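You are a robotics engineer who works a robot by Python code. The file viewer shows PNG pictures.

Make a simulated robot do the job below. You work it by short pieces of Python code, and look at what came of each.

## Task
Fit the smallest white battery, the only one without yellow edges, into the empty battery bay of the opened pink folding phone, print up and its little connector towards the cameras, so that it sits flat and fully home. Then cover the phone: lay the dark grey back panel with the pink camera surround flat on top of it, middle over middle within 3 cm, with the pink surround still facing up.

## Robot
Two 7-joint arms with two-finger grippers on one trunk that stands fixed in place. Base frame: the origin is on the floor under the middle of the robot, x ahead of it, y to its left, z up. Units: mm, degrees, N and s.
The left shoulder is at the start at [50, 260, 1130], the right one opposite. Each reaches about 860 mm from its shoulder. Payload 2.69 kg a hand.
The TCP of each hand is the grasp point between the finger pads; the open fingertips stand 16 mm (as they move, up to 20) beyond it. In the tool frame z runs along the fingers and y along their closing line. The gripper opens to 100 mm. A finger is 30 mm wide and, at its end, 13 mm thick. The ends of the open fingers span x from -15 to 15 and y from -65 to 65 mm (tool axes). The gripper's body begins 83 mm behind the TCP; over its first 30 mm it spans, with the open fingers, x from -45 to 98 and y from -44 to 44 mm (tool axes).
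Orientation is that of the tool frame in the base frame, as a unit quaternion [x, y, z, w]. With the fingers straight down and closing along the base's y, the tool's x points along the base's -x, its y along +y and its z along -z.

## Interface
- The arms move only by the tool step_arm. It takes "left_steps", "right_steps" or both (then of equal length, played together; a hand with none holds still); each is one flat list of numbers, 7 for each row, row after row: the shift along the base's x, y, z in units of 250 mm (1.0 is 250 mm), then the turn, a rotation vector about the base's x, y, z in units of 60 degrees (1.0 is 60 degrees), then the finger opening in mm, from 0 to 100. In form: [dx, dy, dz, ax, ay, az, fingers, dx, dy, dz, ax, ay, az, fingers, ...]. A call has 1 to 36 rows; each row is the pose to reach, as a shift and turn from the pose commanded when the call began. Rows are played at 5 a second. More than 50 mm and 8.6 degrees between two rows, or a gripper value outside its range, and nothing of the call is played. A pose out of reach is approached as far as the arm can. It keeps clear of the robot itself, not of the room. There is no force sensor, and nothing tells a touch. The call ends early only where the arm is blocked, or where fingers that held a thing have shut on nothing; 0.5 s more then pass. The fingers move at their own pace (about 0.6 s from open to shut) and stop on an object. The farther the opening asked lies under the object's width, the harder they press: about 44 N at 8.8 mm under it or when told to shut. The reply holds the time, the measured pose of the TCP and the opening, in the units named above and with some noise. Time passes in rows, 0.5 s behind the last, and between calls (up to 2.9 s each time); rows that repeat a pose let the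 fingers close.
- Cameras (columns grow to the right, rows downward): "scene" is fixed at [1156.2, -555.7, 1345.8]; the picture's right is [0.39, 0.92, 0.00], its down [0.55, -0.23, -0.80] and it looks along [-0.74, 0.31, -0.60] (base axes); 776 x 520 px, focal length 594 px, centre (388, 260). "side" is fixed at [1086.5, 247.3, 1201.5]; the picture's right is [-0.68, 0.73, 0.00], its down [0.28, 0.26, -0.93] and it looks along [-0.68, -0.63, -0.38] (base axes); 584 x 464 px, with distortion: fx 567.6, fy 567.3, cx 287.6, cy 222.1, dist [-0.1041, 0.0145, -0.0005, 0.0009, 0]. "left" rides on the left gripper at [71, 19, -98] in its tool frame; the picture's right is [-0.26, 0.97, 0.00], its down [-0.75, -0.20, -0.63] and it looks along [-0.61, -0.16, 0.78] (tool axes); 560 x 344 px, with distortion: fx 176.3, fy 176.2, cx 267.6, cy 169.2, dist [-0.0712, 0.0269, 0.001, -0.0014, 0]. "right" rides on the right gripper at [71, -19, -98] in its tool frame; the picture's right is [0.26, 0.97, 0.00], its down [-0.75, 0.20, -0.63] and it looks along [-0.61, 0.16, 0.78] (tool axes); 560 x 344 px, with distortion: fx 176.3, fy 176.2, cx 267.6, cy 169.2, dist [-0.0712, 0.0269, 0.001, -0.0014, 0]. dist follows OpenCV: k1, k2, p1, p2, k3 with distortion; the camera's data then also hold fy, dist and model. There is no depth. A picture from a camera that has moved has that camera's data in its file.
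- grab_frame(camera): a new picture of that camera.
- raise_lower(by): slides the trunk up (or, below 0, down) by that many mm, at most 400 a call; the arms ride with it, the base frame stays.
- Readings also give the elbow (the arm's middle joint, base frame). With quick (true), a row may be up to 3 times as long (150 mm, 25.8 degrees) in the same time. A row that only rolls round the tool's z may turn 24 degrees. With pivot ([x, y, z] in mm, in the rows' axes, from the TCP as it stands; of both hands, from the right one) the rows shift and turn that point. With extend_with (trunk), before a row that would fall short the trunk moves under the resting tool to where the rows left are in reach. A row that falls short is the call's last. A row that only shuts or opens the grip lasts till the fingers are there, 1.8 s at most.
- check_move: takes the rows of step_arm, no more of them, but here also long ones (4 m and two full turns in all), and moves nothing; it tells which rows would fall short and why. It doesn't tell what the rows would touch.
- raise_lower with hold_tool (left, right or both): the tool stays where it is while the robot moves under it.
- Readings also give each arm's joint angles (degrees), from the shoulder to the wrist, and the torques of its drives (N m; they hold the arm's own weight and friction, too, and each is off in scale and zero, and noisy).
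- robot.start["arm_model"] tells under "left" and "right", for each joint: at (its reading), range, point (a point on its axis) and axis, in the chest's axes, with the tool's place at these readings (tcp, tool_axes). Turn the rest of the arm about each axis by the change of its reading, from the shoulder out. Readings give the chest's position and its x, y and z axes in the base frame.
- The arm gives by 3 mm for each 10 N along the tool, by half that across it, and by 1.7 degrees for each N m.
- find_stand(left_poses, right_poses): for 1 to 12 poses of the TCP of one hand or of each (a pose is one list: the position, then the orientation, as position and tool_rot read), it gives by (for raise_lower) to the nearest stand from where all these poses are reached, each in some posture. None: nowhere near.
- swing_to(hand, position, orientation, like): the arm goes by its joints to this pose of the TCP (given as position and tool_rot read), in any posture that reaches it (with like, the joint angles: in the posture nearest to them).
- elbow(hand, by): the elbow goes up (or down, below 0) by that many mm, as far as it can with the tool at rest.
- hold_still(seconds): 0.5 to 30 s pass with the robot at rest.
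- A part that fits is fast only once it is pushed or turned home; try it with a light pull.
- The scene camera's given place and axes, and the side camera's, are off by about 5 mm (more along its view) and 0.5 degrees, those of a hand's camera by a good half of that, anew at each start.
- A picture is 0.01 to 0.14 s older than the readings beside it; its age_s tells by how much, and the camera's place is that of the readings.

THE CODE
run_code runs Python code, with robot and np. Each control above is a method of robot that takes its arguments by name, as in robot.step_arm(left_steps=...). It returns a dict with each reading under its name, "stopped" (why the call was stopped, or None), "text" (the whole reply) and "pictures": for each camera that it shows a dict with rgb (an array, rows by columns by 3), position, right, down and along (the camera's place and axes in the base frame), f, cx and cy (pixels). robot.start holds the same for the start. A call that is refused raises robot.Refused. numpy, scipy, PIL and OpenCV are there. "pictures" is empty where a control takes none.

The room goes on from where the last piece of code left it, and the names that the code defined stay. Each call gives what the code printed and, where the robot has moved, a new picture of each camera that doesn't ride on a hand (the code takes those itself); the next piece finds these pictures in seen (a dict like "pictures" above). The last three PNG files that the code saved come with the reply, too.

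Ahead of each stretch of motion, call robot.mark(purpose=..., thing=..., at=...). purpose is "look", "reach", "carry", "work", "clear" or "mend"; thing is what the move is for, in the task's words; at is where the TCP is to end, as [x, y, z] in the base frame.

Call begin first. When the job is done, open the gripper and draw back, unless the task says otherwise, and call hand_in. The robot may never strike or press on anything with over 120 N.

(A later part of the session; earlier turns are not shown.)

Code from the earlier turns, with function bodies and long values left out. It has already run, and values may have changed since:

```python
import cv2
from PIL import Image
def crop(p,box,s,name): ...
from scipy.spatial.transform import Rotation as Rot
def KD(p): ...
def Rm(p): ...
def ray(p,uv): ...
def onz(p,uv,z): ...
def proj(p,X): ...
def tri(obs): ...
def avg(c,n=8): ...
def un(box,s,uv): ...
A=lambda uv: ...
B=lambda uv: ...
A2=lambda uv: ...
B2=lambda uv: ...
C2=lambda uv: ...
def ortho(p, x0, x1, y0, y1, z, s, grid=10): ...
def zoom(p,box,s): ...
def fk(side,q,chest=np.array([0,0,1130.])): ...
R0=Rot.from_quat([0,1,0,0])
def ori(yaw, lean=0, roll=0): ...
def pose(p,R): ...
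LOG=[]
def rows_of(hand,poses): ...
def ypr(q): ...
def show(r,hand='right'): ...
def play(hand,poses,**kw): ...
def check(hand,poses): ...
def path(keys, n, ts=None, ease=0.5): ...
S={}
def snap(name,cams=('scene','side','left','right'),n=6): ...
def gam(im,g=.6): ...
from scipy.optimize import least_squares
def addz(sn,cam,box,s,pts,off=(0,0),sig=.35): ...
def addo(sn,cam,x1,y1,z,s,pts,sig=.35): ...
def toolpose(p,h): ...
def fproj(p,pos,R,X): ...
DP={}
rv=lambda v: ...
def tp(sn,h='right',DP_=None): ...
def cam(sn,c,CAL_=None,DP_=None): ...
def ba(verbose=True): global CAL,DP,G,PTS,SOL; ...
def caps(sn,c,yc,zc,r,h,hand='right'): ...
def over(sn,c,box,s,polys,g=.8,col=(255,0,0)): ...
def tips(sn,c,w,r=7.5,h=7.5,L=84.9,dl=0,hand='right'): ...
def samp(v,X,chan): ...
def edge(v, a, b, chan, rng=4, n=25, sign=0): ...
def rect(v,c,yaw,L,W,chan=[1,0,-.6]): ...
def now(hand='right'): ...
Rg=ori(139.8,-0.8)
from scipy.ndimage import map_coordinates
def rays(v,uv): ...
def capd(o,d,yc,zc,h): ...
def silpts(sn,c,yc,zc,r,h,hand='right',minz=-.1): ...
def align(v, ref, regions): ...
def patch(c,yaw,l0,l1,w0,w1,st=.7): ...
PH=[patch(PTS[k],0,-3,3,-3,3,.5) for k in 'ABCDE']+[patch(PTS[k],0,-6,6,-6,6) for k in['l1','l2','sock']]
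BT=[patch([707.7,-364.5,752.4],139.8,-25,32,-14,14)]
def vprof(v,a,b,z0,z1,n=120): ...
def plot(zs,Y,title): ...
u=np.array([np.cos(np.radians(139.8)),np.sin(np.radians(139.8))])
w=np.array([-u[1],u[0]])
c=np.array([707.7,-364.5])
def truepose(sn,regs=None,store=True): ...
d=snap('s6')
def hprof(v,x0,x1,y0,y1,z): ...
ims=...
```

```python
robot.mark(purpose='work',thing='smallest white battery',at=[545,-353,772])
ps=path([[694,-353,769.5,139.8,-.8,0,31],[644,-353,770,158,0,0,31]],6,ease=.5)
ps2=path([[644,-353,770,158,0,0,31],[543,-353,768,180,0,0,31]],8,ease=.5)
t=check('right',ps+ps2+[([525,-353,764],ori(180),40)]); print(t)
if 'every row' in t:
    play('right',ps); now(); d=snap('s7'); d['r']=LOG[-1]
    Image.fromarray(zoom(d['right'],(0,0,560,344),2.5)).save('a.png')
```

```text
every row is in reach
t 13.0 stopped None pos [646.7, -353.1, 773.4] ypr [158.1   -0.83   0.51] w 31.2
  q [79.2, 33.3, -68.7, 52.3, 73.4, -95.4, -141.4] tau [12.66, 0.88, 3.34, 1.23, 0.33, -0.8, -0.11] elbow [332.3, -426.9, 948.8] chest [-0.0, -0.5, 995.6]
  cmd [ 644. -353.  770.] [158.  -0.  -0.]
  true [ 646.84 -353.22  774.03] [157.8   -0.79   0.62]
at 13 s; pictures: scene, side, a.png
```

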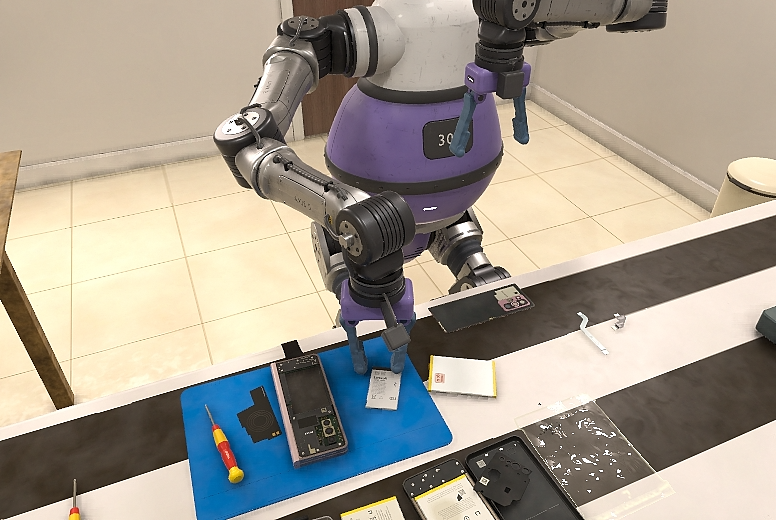

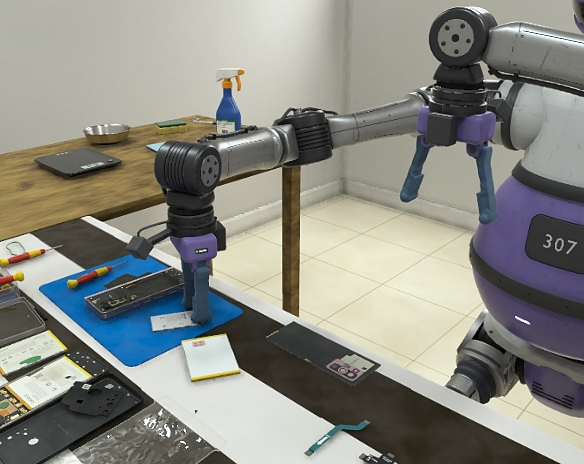

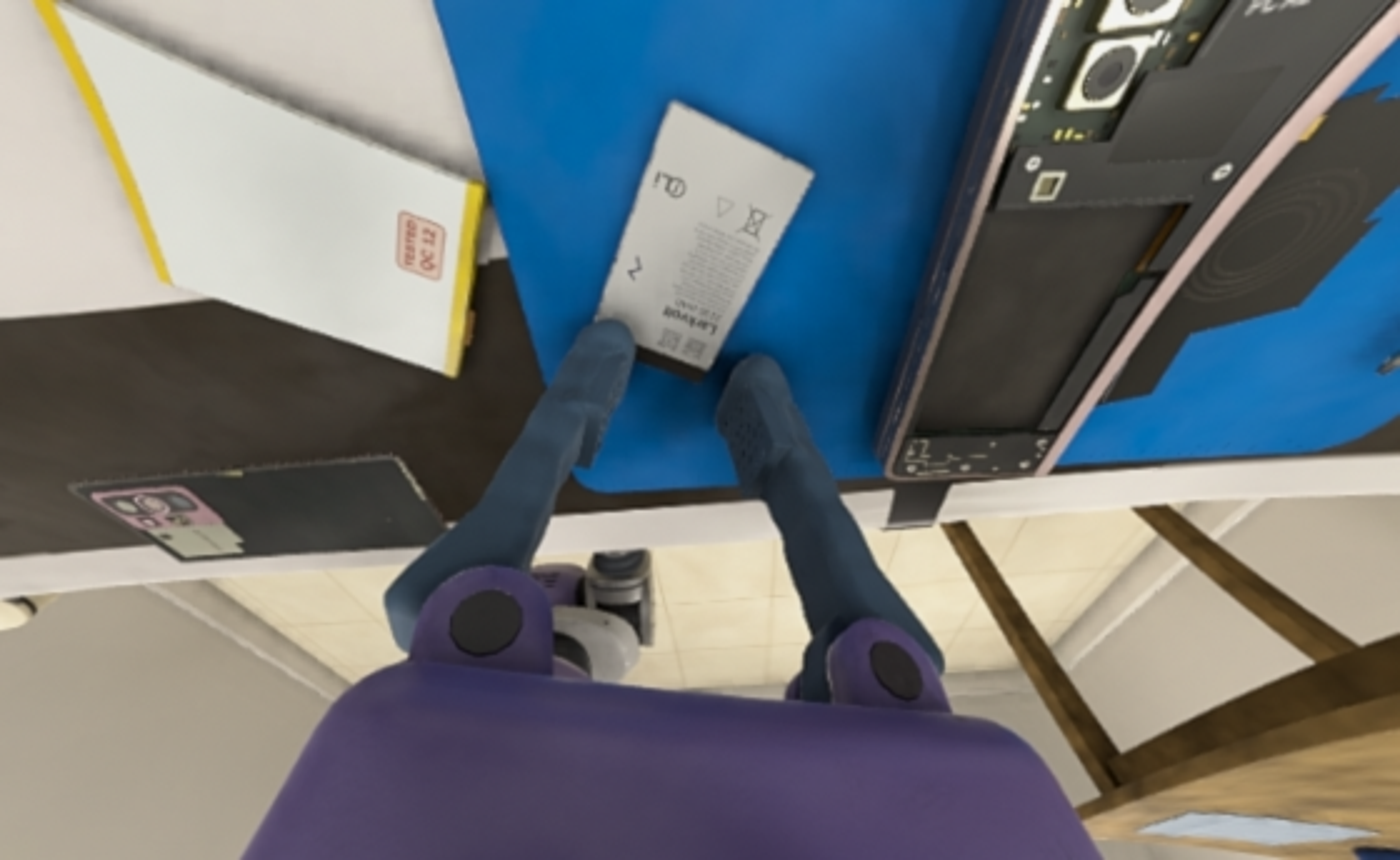

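```python
now(); d=snap('s7b')
PH=[patch(PTS[k],0,-3,3,-3,3,.5) for k in 'ABCDEFGH']+[patch(PTS[k],0,-6,6,-6,6) for k in['l1','l2']]+[patch(PTS['sock'],0,-4.5,4.5,-4.5,4.5,.5)]
truepose('s7');truepose('s7b');truepose('s4',PH+BT)
def gray(p,s): return cv2.GaussianBlur(p['rgb'].astype(np.float32).mean(2),(0,0),s)
def sm(g,uv): return map_coordinates(g,[uv[:,1],uv[:,0]],order=1,mode='nearest')
def oR(e): return Rot.from_euler('ZYX',e,degrees=True).as_matrix()
def edgepts(v,A,B,rng=2.5,chan=(1,0,0),sign=0,ctr=None):
    n=max(4,int(np.linalg.norm(np.diff(fproj(v,v['position'],v['R'],np.array([A,B])),axis=0))))
    uv=fproj(v,v['position'],v['R'],A+np.linspace(0,1,n)[:,None]*(B-A));tg=np.gradient(uv,axis=0);nn=np.c_[tg[:,1],-tg[:,0]];nn/=np.linalg.norm(nn,axis=1)[:,None]
    if ctr is not None and np.dot(fproj(v,v['position'],v['R'],ctr)[0]-uv[n//2],nn[n//2])<0: nn=-nn
    of=np.arange(-rng,rng+.01,.05);Q=uv[:,None]+of[None,:,None]*nn[:,None]
    g=np.gradient(map_coordinates(v['rgb'].astype(float)@np.array(chan,float),[Q[...,1],Q[...,0]],order=3,mode='nearest'),axis=1)/.05
    g=g*sign if sign else abs(g);i=g.argmax(1);m=g.max(1);ok=(i>2)&(i<len(of)-3)&(m>.55*np.percentile(m,85))&(m>8)
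    return Q[np.arange(n),i][ok]
def fitobj(views,x0,segs,free=(0,1,3),rngs=(3,2,1.5),quiet=False):
    x=np.array(x0,float);free=list(free)
    for rng in rngs:
        R=oR(x[3:]);E=[]
        for v in views:
            for k,(A,B,chan,sign) in enumerate(segs):
                e=edgepts(v,x[:3]+R@A,x[:3]+R@B,rng,chan,sign,x[:3])
                if len(e)>3: E.append((v['position'],rays(v,e),np.array(A,float),np.array(B,float),k))
        def res(y,parts=False):
            z=x.copy();z[free]=y;R=oR(z[3:]);out=[]
            for o,d,A,B,k in E:
                n=np.cross(d,R@(B-A));n/=np.linalg.norm(n,axis=1)[:,None];out.append(n@(z[:3]+R@A-o))
            return out if parts else np.concatenate(out)
        f=least_squares(res,x[free],loss='cauchy',f_scale=.3);pr=res(f.x,True);x[free]=f.x
    if not quiet: print('  obj',x,[(e[4],len(r),float(np.median(r).round(2))) for e,r in zip(E,pr)])
    return x
RED=(1,0,0)
BSEG=[([-32,20,0],[27,20,0],RED,1),([-32,-20,0],[27,-20,0],RED,1),([-34.5,-18,0],[-34.5,18,0],RED,1),([29.3,-16,0],[29.3,18,0],RED,1)]
fitobj([cam('s4','right')],[707.7,-364.5,752.4,139.8,0,0],BSEG)
fitobj([cam('s4','right')],[707.7,-364.5,752.4,139.8,0,0],BSEG,range(6))
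fitobj([cam('s3','right'),cam('s0','scene'),cam('s0','side')],[707.7,-364.5,752.4,139.8,0,0],BSEG,range(6))
v=cam('s7','right');cs=[onz(v,un((0,0),2.5,q),752.4) for q in[(672,99),(815,172),(701,382)]];print(cs)
c0=(cs[0]+cs[2])/2;dd=cs[2]-cs[1]
xb=fitobj([cam('s7b',c) for c in['right','scene','side']],np.r_[c0,np.degrees(np.arctan2(dd[1],dd[0])),0,0],BSEG)
```

```text
true [ 646.78 -353.21  773.97] [157.81  -0.76   0.62]
  by picture [ 647.45 -352.79  775.45] [ 0.97 -0.17  1.22  0.37  0.16  0.04] 0.39
  by picture [ 647.46 -352.79  775.45] [ 0.98 -0.17  1.21  0.36  0.17  0.04] 0.39
  by picture [ 694.92 -353.8   773.4 ] [0.93 0.56 0.07 0.04 0.16 0.04] 0.22
  obj [ 707.51 -364.74  752.4   140.07    0.      0.  ] [(0, 72, -0.5), (1, 75, 0.29), (2, 50, -0.15), (3, 39, 0.29)]
  obj [ 706.88 -364.58  750.5   139.73   -0.99   -0.87] [(0, 72, -0.03), (1, 75, 0.04), (2, 52, 0.0), (3, 38, -0.04)]
  obj [ 707.49 -364.39  752.12  139.91    0.33   -0.54] [(0, 61, -0.18), (1, 64, 0.25), (2, 43, -0.07), (3, 33, 0.1), (0, 37, -0.32), (1, 37, 0.12), (2, 26, -0.21), (3, 22, 0.0), (0, 40, 0.22), (1, 42, 0.01), (2, 13, -0.06), (3, 12, 0.89)]
[array([ 721.39, -359.25,  752.4 ]), array([ 702.28, -393.49,  752.4 ]), array([ 642.07, -359.96,  752.4 ])]
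  obj [ 681.89 -359.44  752.4   150.69    0.      0.  ] [(0, 83, -0.1), (1, 85, 0.07), (2, 59, -0.0), (3, 28, -0.08), (0, 35, -0.07), (1, 31, 0.33), (2, 20, 0.12), (3, 17, 0.53), (0, 38, 0.11), (1, 38, -0.28), (2, 13, 0.07), (3, 4, 1.16)]
at 13 s; pictures: none, as the robot has not moved
```

```python
def zc_of(w): return G[2]+np.sqrt(87.0**2-(w/2+8-32)**2)
def at_pt(X,R,pt): return np.array(X,float)-R.apply(pt)
hd=lambda a:np.array([np.cos(np.radians(a)),np.sin(np.radians(a)),0])
def pushpose(s,zs=757.9):
    # battery centre after s mm of way
    c=np.array([681.9,-359.4,0]);a=150.7
    if s<0: c=c+s*hd(a)
    else:
        for q in (np.arange(200)+.5)*s/200:
            t=min(q/75,1);a=150.7+29.3*(3*t*t-2*t**3);c=c+hd(a)*s/200
    R=ori(a,-13+8*np.clip(s/120,0,1));X=c-hd(a)*(34.5+6.2);X[2]=zs
    return (at_pt(X,R,[-8,0,zc_of(14)]),R,14),c
p0=pushpose(-4)[0][0];print(p0,pushpose(126))
robot.mark(purpose='mend',thing='smallest white battery',at=[float(v) for v in p0])
ps=path([[644,-353,770,158,0,0,31],[647,-353.5,781,157.5,-.5,0,31],[690,-366,785,153,-8,0,14],[p0[0]-1,p0[1]+.5,781,150.7,-13,0,14],[*p0,150.7,-13,0,14]],10,ts=[0,.15,.5,.82,1],ease=.3)
ps=[(p,r,31 if i<2 else 14) for i,(p,r,w) in enumerate(ps)]
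tt=np.arange(1,16)/15;ss=-4+114*(tt-.6*np.sin(2*np.pi*tt)/(2*np.pi))
ps2=[pushpose(s)[0] for s in ss];print(pushpose(ss[-1])[1])
t=check('right',ps+ps2+[pushpose(128)[0]]);print(t)
if 'every row' in t:
    play('right',ps); now(); d=snap('s8'); d['r']=LOG[-1]; truepose('s8')
    xb=fitobj([cam('s8',c) for c in['right','scene','side']],xb,BSEG)
    Image.fromarray(zoom(d['right'],(0,0,560,344),2.5)).save('a.png')
    Image.fromarray(np.hstack([zoom(d['scene'],(345,360,435,435),8),zoom(d['side'],(120,280,210,355),8)])).save('b.png')
    t_,R_=tp('s8');print('sphere',t_+R_@[-8,0,zc_of(14)])
```

```text
[ 725.16 -383.67  772.23] ((array([ 607.03, -340.73,  771.41]), Rotation.from_matrix(array([[ 1.  , -0.  ,  0.09],
                            [-0.  , -1.  , -0.  ],
                            [ 0.09,  0.  , -1.  ]])), 14), array([ 559.49, -340.73,    0.  ]))
[ 575.49 -340.73    0.  ]
every row is in reach
t 15.6 stopped None pos [726.3, -383.9, 772.4] ypr [150.34 -13.15   0.15] w 14.1
  q [83.6, 20.8, -69.9, 25.3, 64.4, -80.9, -147.0] tau [19.17, 0.92, 3.09, 2.61, -0.2, 0.29, 0.08] elbow [364.0, -359.4, 967.1] chest [-0.8, -0.3, 995.6]
  cmd [ 725.16 -383.67  772.23] [150.7 -13.   -0. ]
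  true [ 725.01 -383.8   772.  ] [150.44 -13.07   0.23]
  by picture [ 725.45 -383.62  772.33] [ 0.07  0.26  0.5  -0.01 -0.19  0.07] 0.51
  obj [ 681.61 -359.52  752.4   151.01    0.      0.  ] [(0, 47, -0.09), (1, 35, 0.23), (2, 27, -0.35), (3, 33, 0.2), (0, 22, -0.1), (1, 7, 0.71), (2, 16, -0.7), (3, 5, 0.53), (0, 38, 0.07), (1, 41, -0.07), (2, 13, -0.14), (3, 12, 0.88)]
sphere [ 721.27 -381.17  757.98]
at 16 s; pictures: scene, side, a.png, b.png
```

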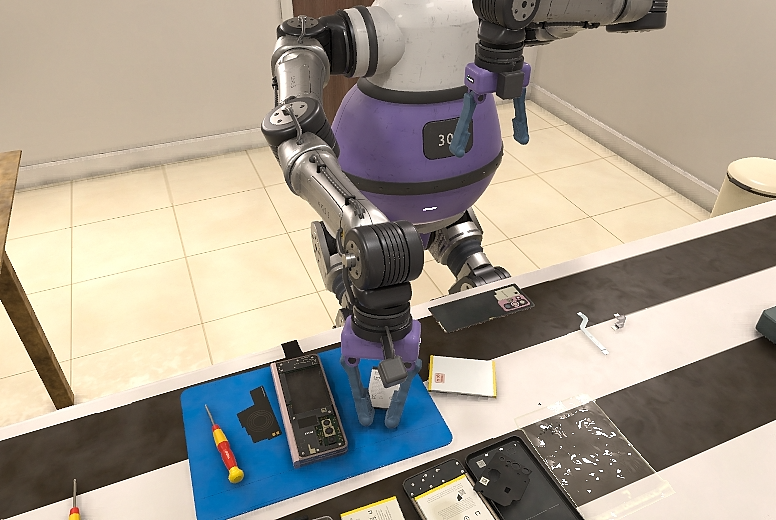

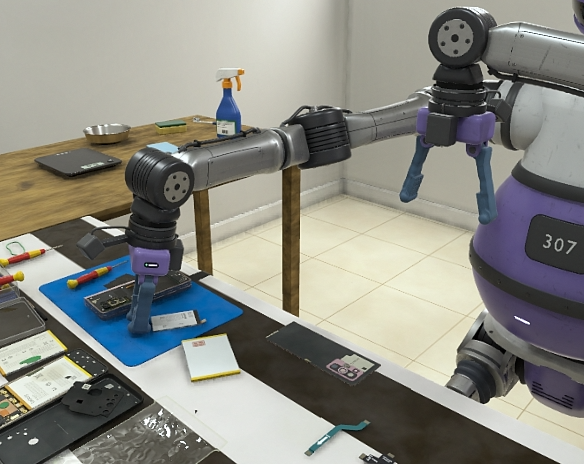

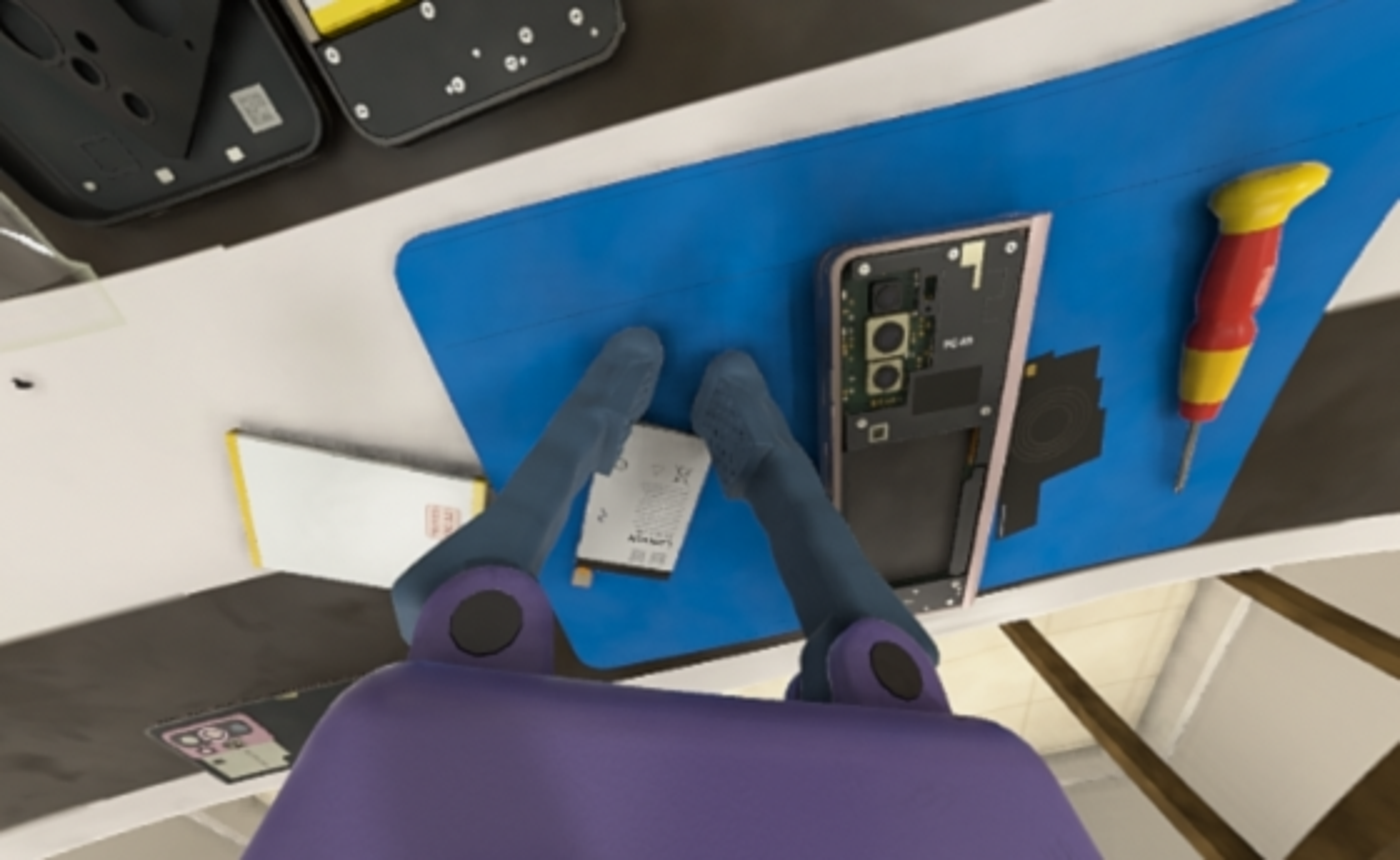

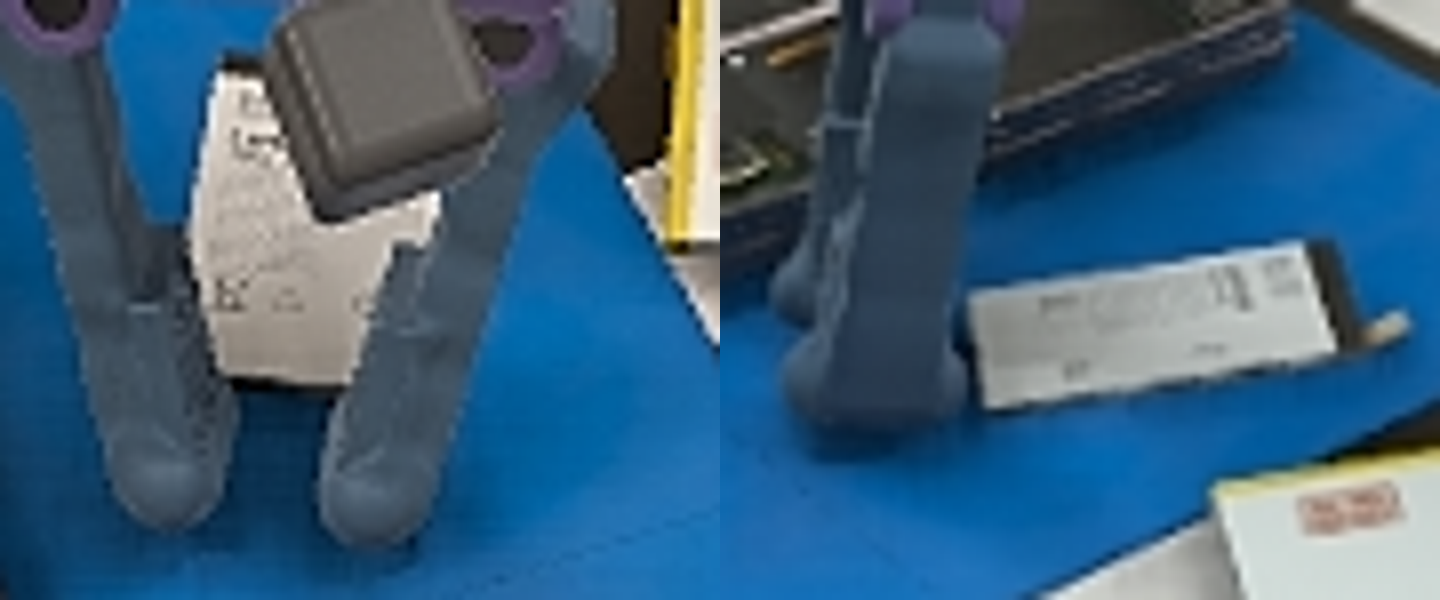

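```python
robot.mark(purpose='work',thing='smallest white battery',at=[607,-341,771])
ps2=[pushpose(s,757.2)[0] for s in ss]
play('right',ps2); now(); d=snap('s9'); d['r']=LOG[-1]; truepose('s9')
BSEG=[([-32,19.7,0],[27,19.7,0],RED,1),([-32,-19.7,0],[27,-19.7,0],RED,1),([-34.4,-18,0],[-34.4,18,0],RED,1),([29.2,-16,0],[29.2,18,0],RED,1)]
xb=fitobj([cam('s9',c) for c in['right','side']],[575.5,-340.7,752,180,3,0],BSEG,(0,1,2,3,4))
Image.fromarray(zoom(d['right'],(0,0,560,344),2.5)).save('a.png')
Image.fromarray(np.hstack([zoom(d['scene'],(325,295,415,370),8),zoom(d['side'],(180,255,270,330),8)])).save('b.png')
t_,R_=tp('s9');print('sphere',t_+R_@[-8,0,zc_of(14)])
```

```text
t 19.0 stopped None pos [623.0, -341.1, 770.4] ypr [-180.     -5.96   -0.  ] w 14.1
  q [76.2, 40.7, -69.0, 69.0, 73.3, -91.7, -154.5] tau [14.64, 2.16, 5.76, 2.08, 0.27, -0.16, 0.05] elbow [307.1, -459.2, 939.4] chest [-0.9, -0.2, 995.9]
  cmd [ 622.88 -340.73  770.79] [180.    -5.67  -0.  ]
  true [ 623.77 -341.97  769.51] [179.84  -6.    -0.01]
  by picture [ 625.35 -341.03  772.79] [ 1.82 -0.32  3.4   0.58  0.09 -0.17] 0.58
  obj [ 576.04 -342.71  752.07  179.75   -0.42    0.  ] [(0, 14, 0.1), (1, 24, -0.02), (2, 19, 0.07), (3, 31, -0.06), (1, 30, -0.01), (3, 16, 1.02)]
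sphere [ 618.72 -340.85  759.17]
at 19 s; pictures: scene, side, a.png, b.png
```

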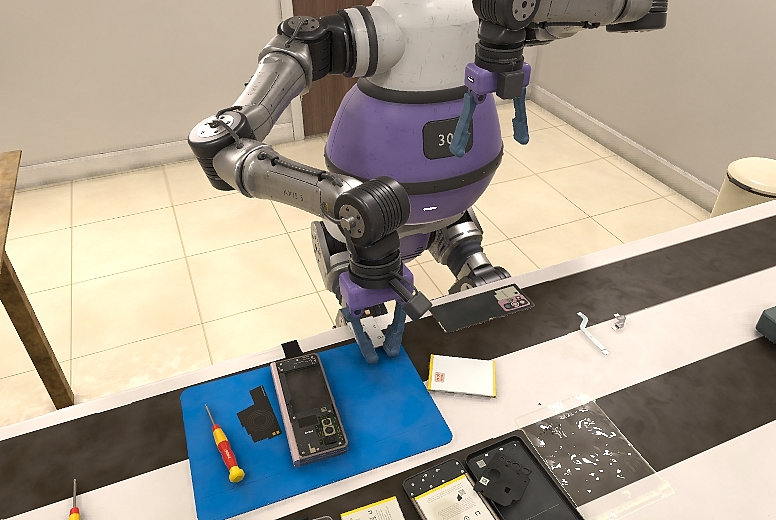

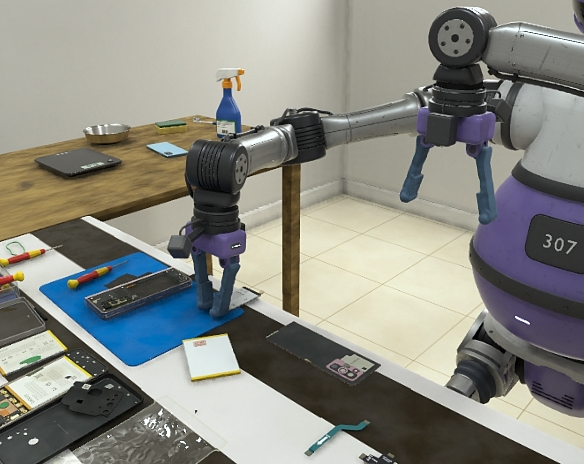

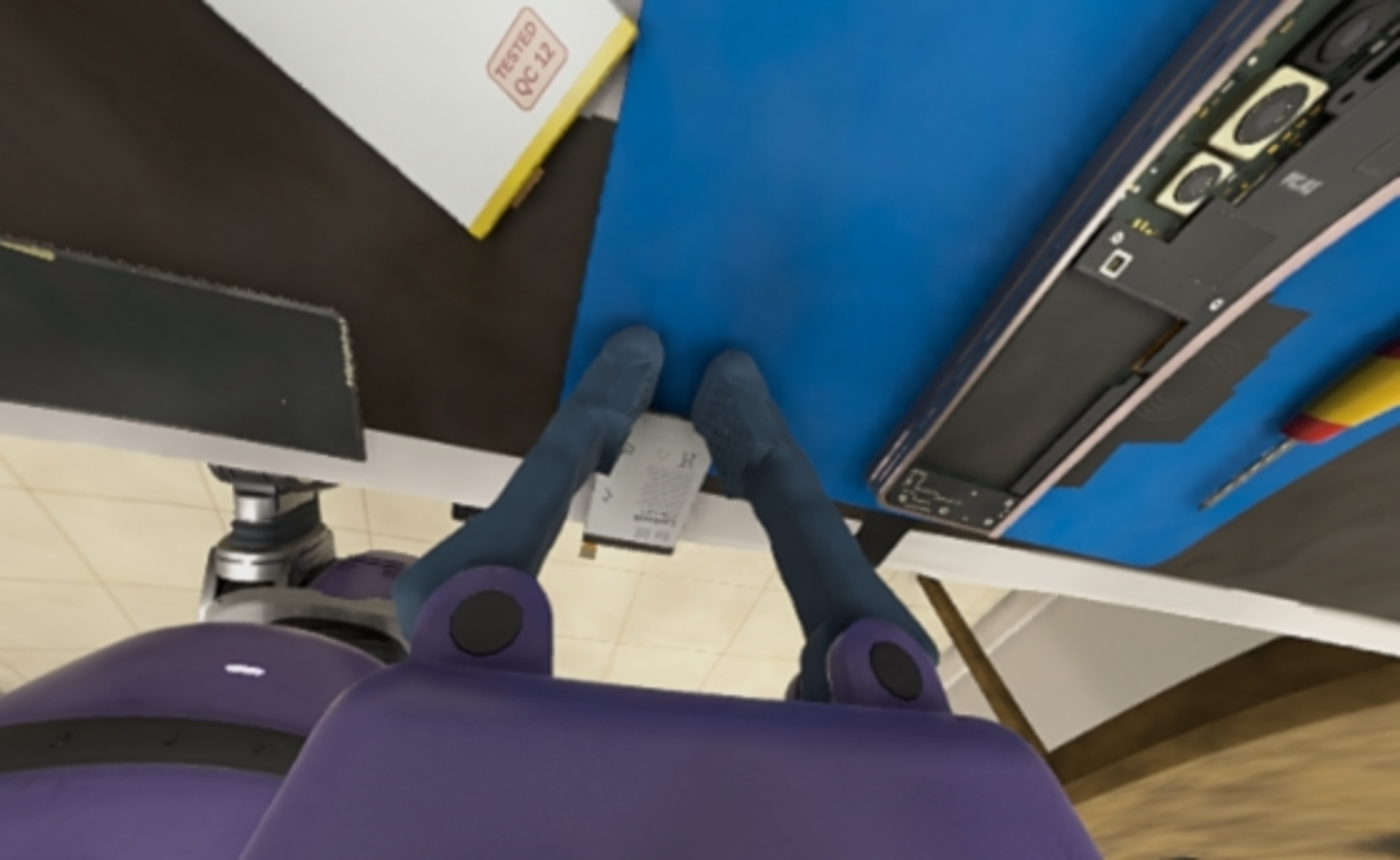

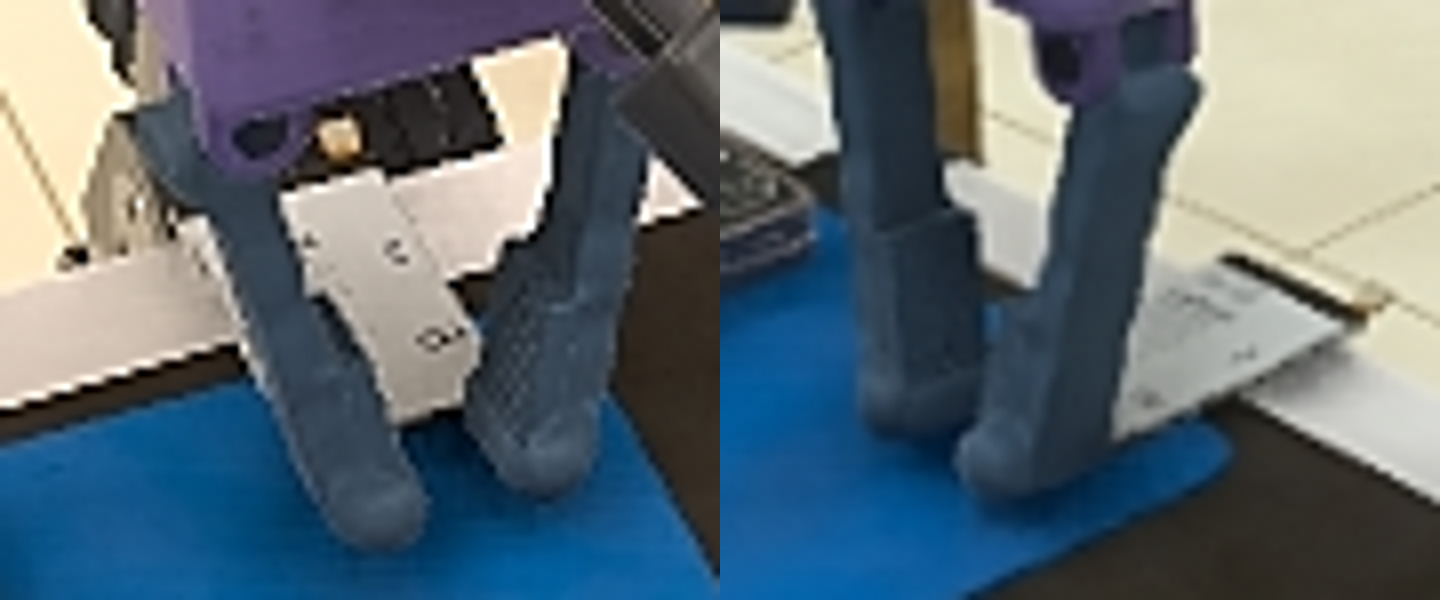

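```python
DP.pop(('s9','right'),None)
ps=[pushpose(s,757.4)[0] for s in [112,117,121.5,124,124.6]]
pe=ps[-1][0]
play('right',ps)
robot.mark(purpose='reach',thing='smallest white battery',at=[532,-342,763])
ps=[(pe+[2,0,5],ori(180,-5),14),(pe+[0,0,13],ori(180,-5),14)]+[(p,r,52) for p,r,w in path([[*(pe+[0,0,13]),180,-5,0,14],[570,-342,790,180,-4,0,52],[533,-342.5,780,180,-3,0,52]],6,ease=.6)]
print(check('right',ps))
play('right',ps); now(); d=snap('s10',n=8); d['r']=LOG[-1]
xb=fitobj([cam('s10',c) for c in['right','side','scene']],[561.5,-342.7,751.5,180,3,0],BSEG,(0,1,2,3,4))
Image.fromarray(zoom(d['right'],(0,0,560,344),2.5)).save('a.png')
Image.fromarray(np.hstack([zoom(d['scene'],(325,280,415,355),8),zoom(d['side'],(200,255,290,330),8)])).save('b.png')
```

```text
t 20.0 stopped None pos [610.6, -341.8, 770.9] ypr [179.89  -4.93  -0.22] w 14.1
  q [75.6, 42.3, -68.8, 72.3, 74.0, -93.1, -153.0] tau [15.45, 1.7, 6.61, 1.23, 0.15, -0.08, 0.0] elbow [301.5, -470.8, 940.8] chest [-0.9, -0.3, 995.9]
  cmd [ 608.43 -340.73  770.91] [180.  -5.  -0.]
every row is in reach
t 22.0 stopped None pos [533.2, -343.7, 778.6] ypr [-180.     -3.21   -0.  ] w 52.0
  q [71.8, 53.3, -66.3, 92.2, 77.7, -96.6, -144.3] tau [13.76, 2.35, 7.77, 1.02, 0.04, 0.0, -0.03] elbow [254.3, -512.7, 936.3] chest [-0.8, -0.3, 995.9]
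  cmd [ 533.  -342.5  780. ] [180.  -3.  -0.]
  true [ 532.41 -344.4   779.93] [179.86  -3.14   0.09]
  obj [ 561.56 -344.1   750.    180.07    1.65    0.  ] [(0, 24, 0.23), (1, 33, -0.29), (2, 53, 0.01), (3, 38, -0.24), (0, 7, 0.63), (1, 28, 0.13), (2, 16, 0.19), (3, 16, 0.43), (0, 11, -0.52), (1, 16, -1.38), (2, 20, 0.04), (3, 20, 0.39)]
at 22 s; pictures: scene, side, a.png, b.png
```

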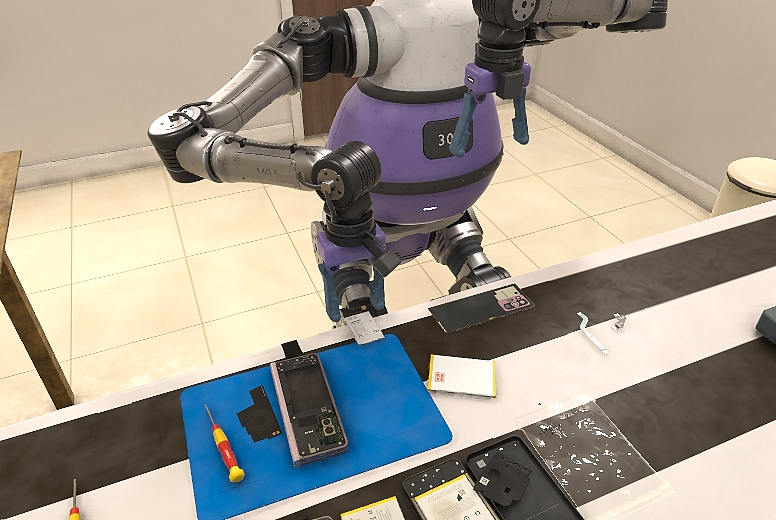

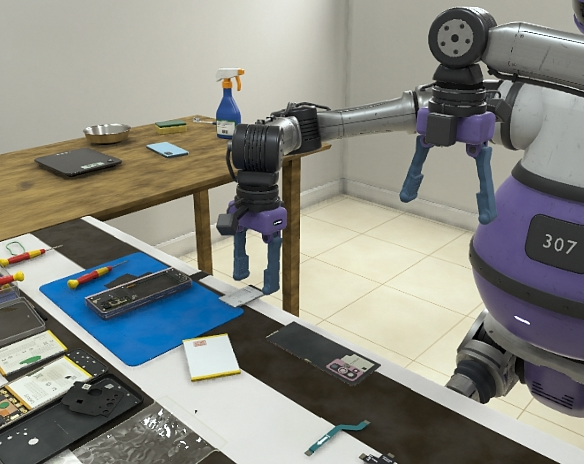

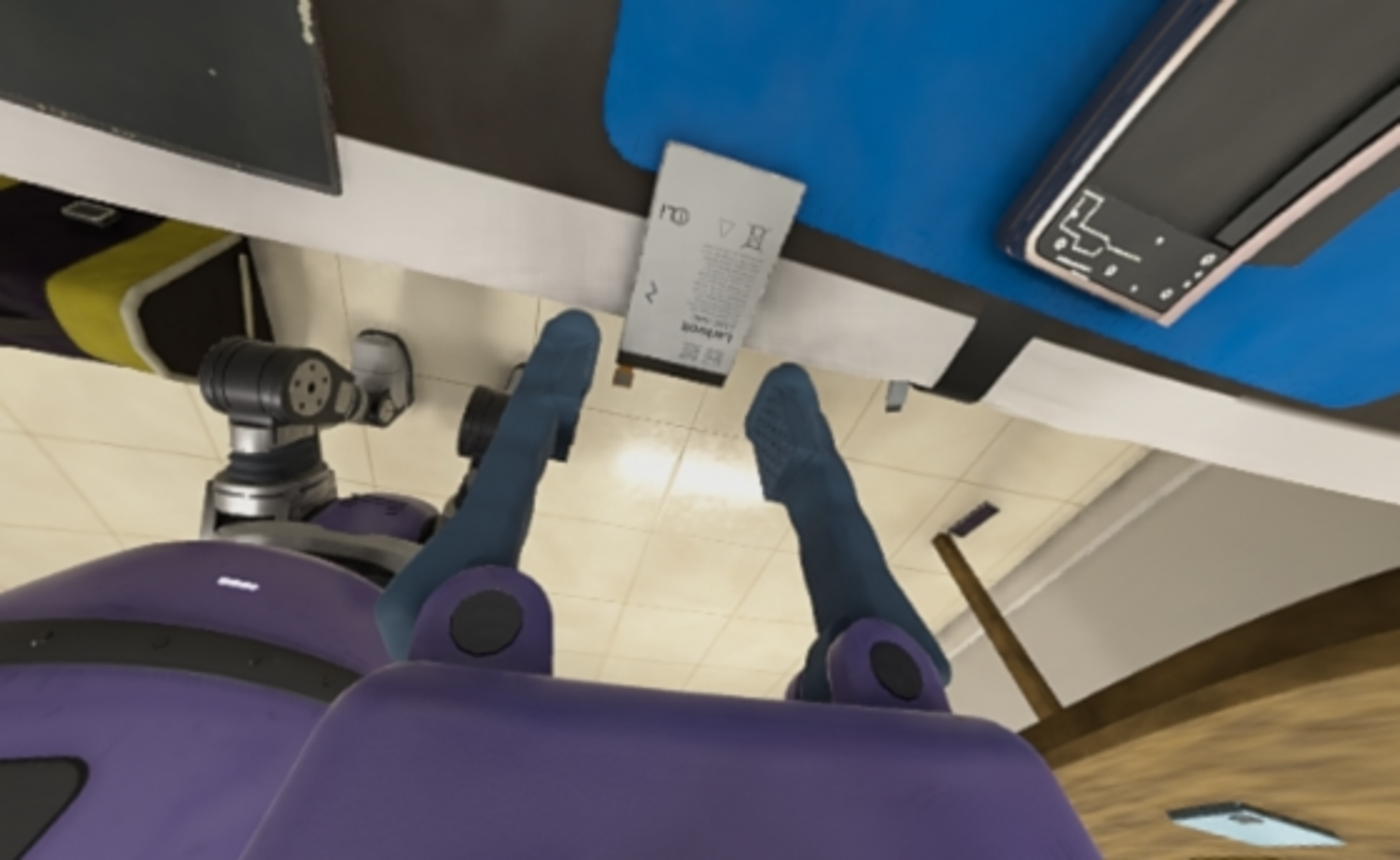

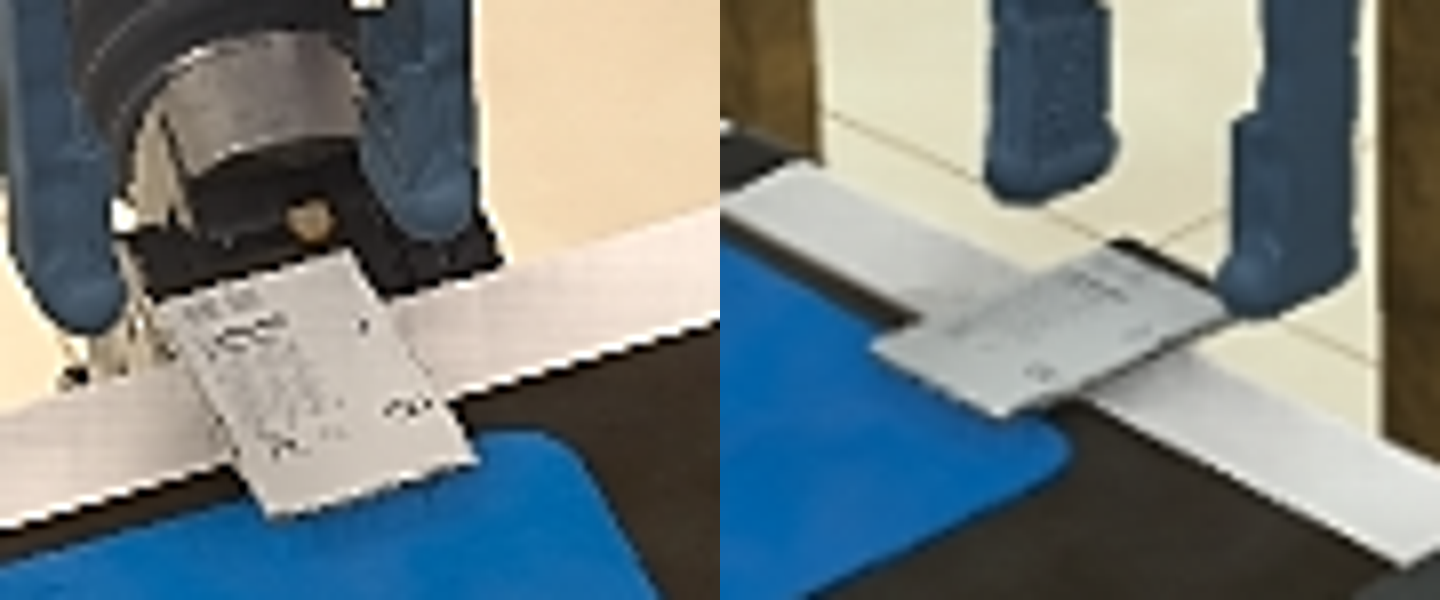

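```python
Rg=ori(180,-2.5)
play('right',path([[533,-342.5,780,180,-3,0,52],[531.4,-342.6,763.3,180,-2.5,0,52]],4,ease=.7)); now(); d=snap('s11',n=8); d['r']=LOG[-1]
def intool(sn,x):
    t,R=tp(sn);p=R.T@(x[:3]-t);e=Rot.from_matrix(R0.as_matrix()@R.T@oR(x[3:])).as_euler('ZYX',degrees=True);print('  in tool',p,e);return p,e
x1=fitobj([cam('s11',c) for c in['right']],xb,BSEG,(0,1,2,3,4)); intool('s11',x1)
x1=fitobj([cam('s11',c) for c in['right','side','scene']],xb,BSEG,(0,1,2,3,4)); intool('s11',x1)
Image.fromarray(gam(zoom(d['right'],(180,20,370,200),6),.8)).save('a.png')
Image.fromarray(np.hstack([zoom(d['scene'],(325,280,415,355),8),zoom(d['side'],(200,255,290,330),8)])).save('b.png')
```

```text
t 23.0 stopped None pos [533.2, -342.4, 769.5] ypr [180.    -3.09   0.11] w 52.3
  q [72.2, 53.5, -68.7, 91.9, 78.0, -94.6, -144.3] tau [7.78, 1.83, 3.61, 1.27, 0.36, 0.34, 0.07] elbow [254.0, -513.7, 939.9] chest [0.5, -0.7, 994.8]
  cmd [ 531.4 -342.6  763.3] [180.   -2.5  -0. ]
  true [ 532.07 -344.38  769.49] [179.9   -3.11   0.01]
  obj [ 561.45 -343.92  751.33  180.18    3.29    0.  ] [(0, 27, 0.0), (1, 34, -0.0), (2, 58, 0.0), (3, 41, -0.0)]
  in tool [28.34 -0.51 19.73] [ 0.28  0.18 -0.01]
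  obj [ 561.32 -344.13  749.84  180.12    1.56    0.  ] [(0, 26, 0.54), (1, 33, -0.17), (2, 57, -0.02), (3, 41, -0.16), (0, 7, 0.78), (1, 28, 0.07), (2, 16, 0.21), (3, 15, 0.4), (0, 11, -0.58), (1, 16, -1.43), (2, 19, 0.06), (3, 21, 0.53)]
  in tool [28.14 -0.31 21.21] [ 0.23 -1.55 -0.  ]
at 23 s; pictures: scene, side, a.png, b.png
```

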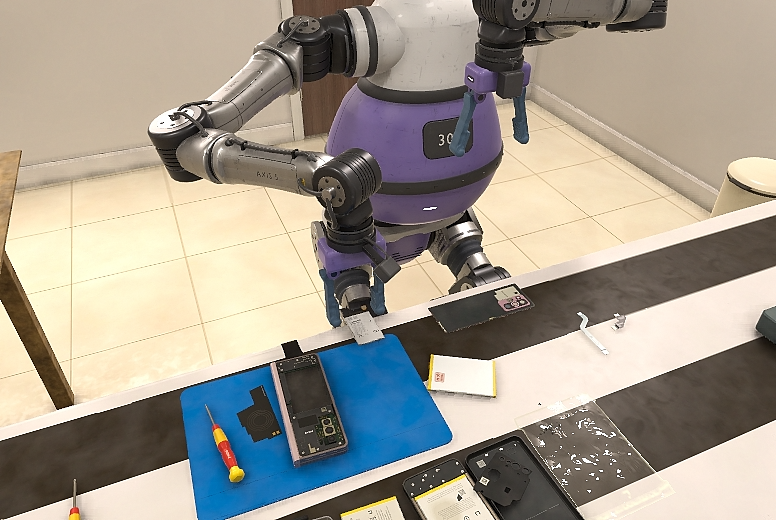

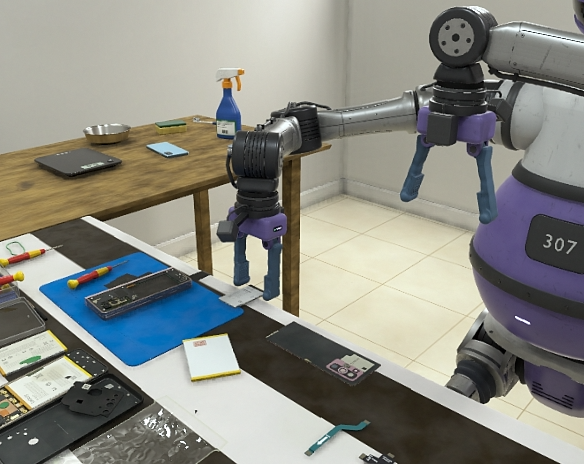

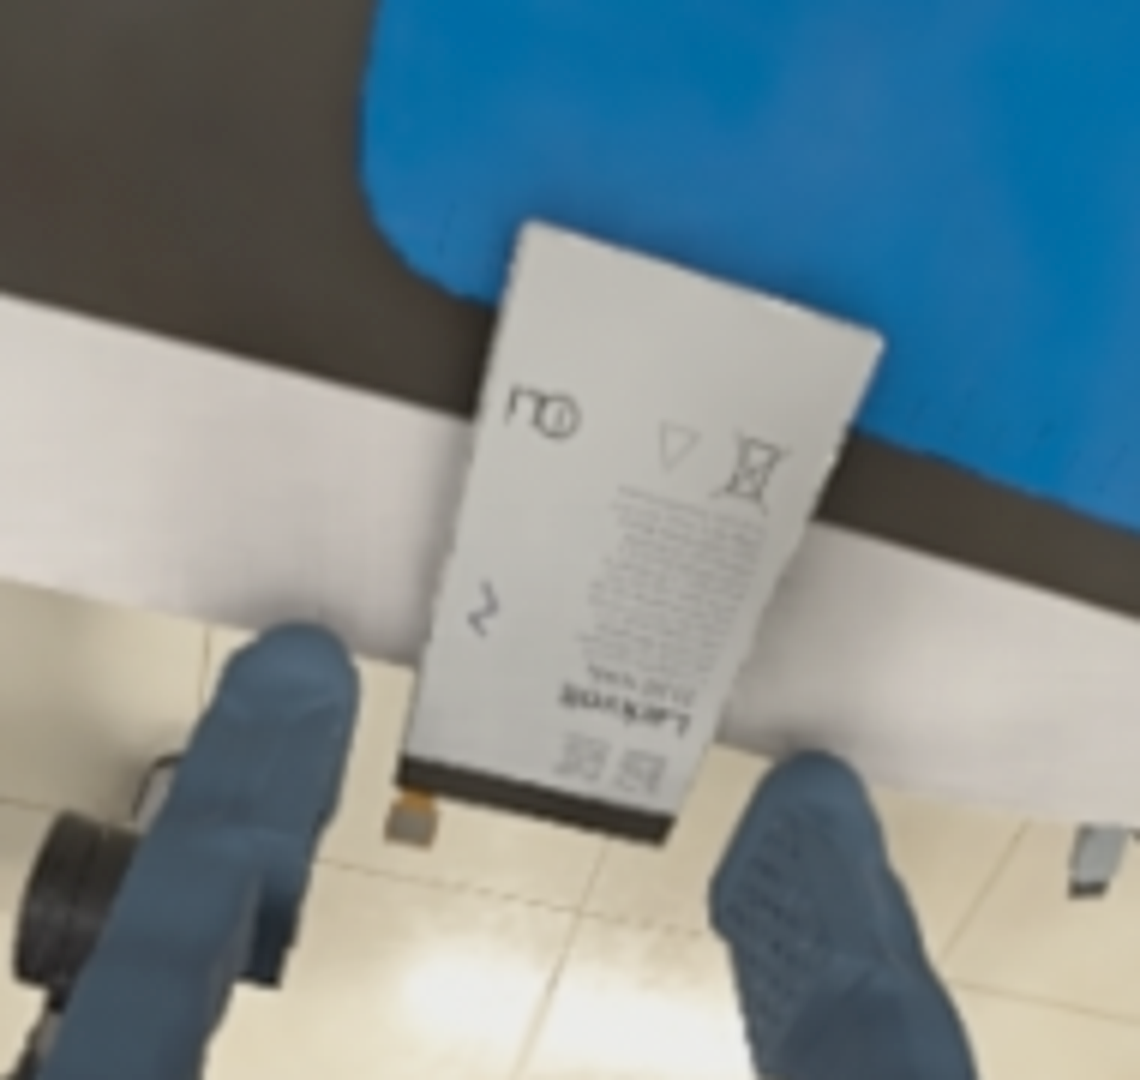

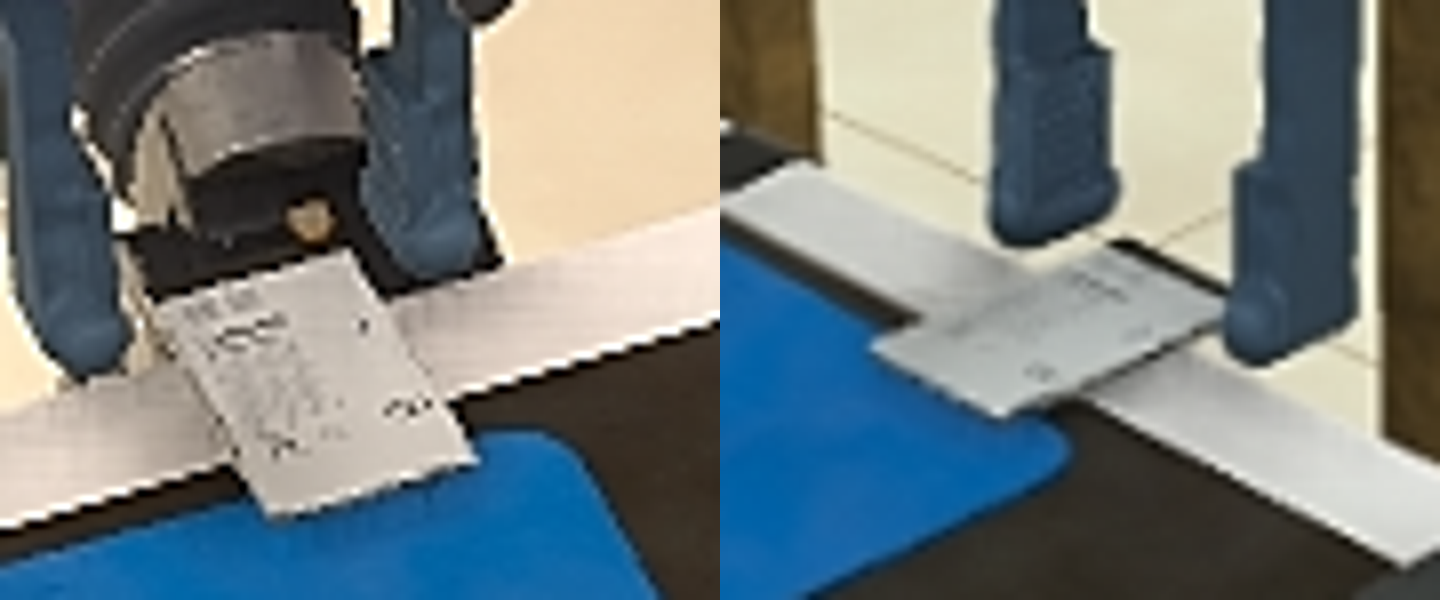

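```python
print(tri([(cam('s1','right'),un((195,165),8,(695-480,192))),(cam('s1','left'),un((105,150),8,(168,126))),(cam('s2','right'),un((320,35),8,(1375-960,185))),(cam('s0','right'),un((130,100),5,(514,251)))]))
print(tri([(cam('s1','right'),un((195,165),8,(652-480,255))),(cam('s2','right'),un((320,35),8,(1283-960,147))),(cam('s0','right'),un((130,100),5,(493,284)))]))
print(tri([(cam('s1','right'),un((195,165),8,(742-480,268))),(cam('s1','left'),un((105,150),8,(265,178))),(cam('s0','right'),un((130,100),5,(535,295)))]))
print(tri([(cam('s1','right'),un((195,165),8,(724-480,356))),(cam('s1','left'),un((105,150),8,(215,245))),(cam('s0','right'),un((130,100),5,(528,329)))]))
Image.fromarray(np.vstack([ortho(cam('s11','right'),510,610,-500,-200,747.3,4.5),ortho(cam('s1','left'),510,610,-300,0,747.3,4.5)])).save('a.png')
Image.fromarray(zoom(S['s1']['left'],(0,0,560,344),2.5)).save('b.png')
Image.fromarray(zoom(S['s1']['right'],(0,0,560,344),2.5)).save('c.png')
for sn in['s3','s4']: fitobj([cam(sn,'right')],[707.7,-364.5,752.4,139.8,0,0],BSEG,range(5))
fitobj([cam('s10','right')],xb,BSEG,range(5))
```

```text
(array([ 519.68, -454.67,  717.1 ]), [np.float64(1.1981536725017858), np.float64(0.9550599891367175), np.float64(0.15299774011205242), np.float64(0.2902831654719664)])
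(array([ 536.01, -461.1 ,  723.84]), [np.float64(0.8719328160907149), np.float64(0.5496557382561186), np.float64(1.0844537639570857)])
(array([ 544.86, -440.78,  715.73]), [np.float64(1.286481551674754), np.float64(1.6295548372367006), np.float64(0.39876352822745514)])
(array([ 546.03, -440.61,  742.95]), [np.float64(2.419947836678752), np.float64(3.214627754844166), np.float64(0.8189719531805794)])
  obj [ 707.59 -364.43  752.43  139.96    0.52    0.  ] [(0, 61, 0.0), (1, 64, -0.0), (2, 43, -0.0), (3, 33, 0.05)]
  obj [ 707.41 -364.64  751.84  139.97    0.06    0.  ] [(0, 72, 0.0), (1, 75, -0.0), (2, 53, -0.0), (3, 38, -0.02)]
  obj [ 561.65 -343.88  751.23  180.22    2.59    0.  ] [(0, 24, 0.04), (1, 35, -0.02), (2, 53, 0.0), (3, 38, -0.0)]
at 23 s; pictures: a.png, b.png, c.png
```

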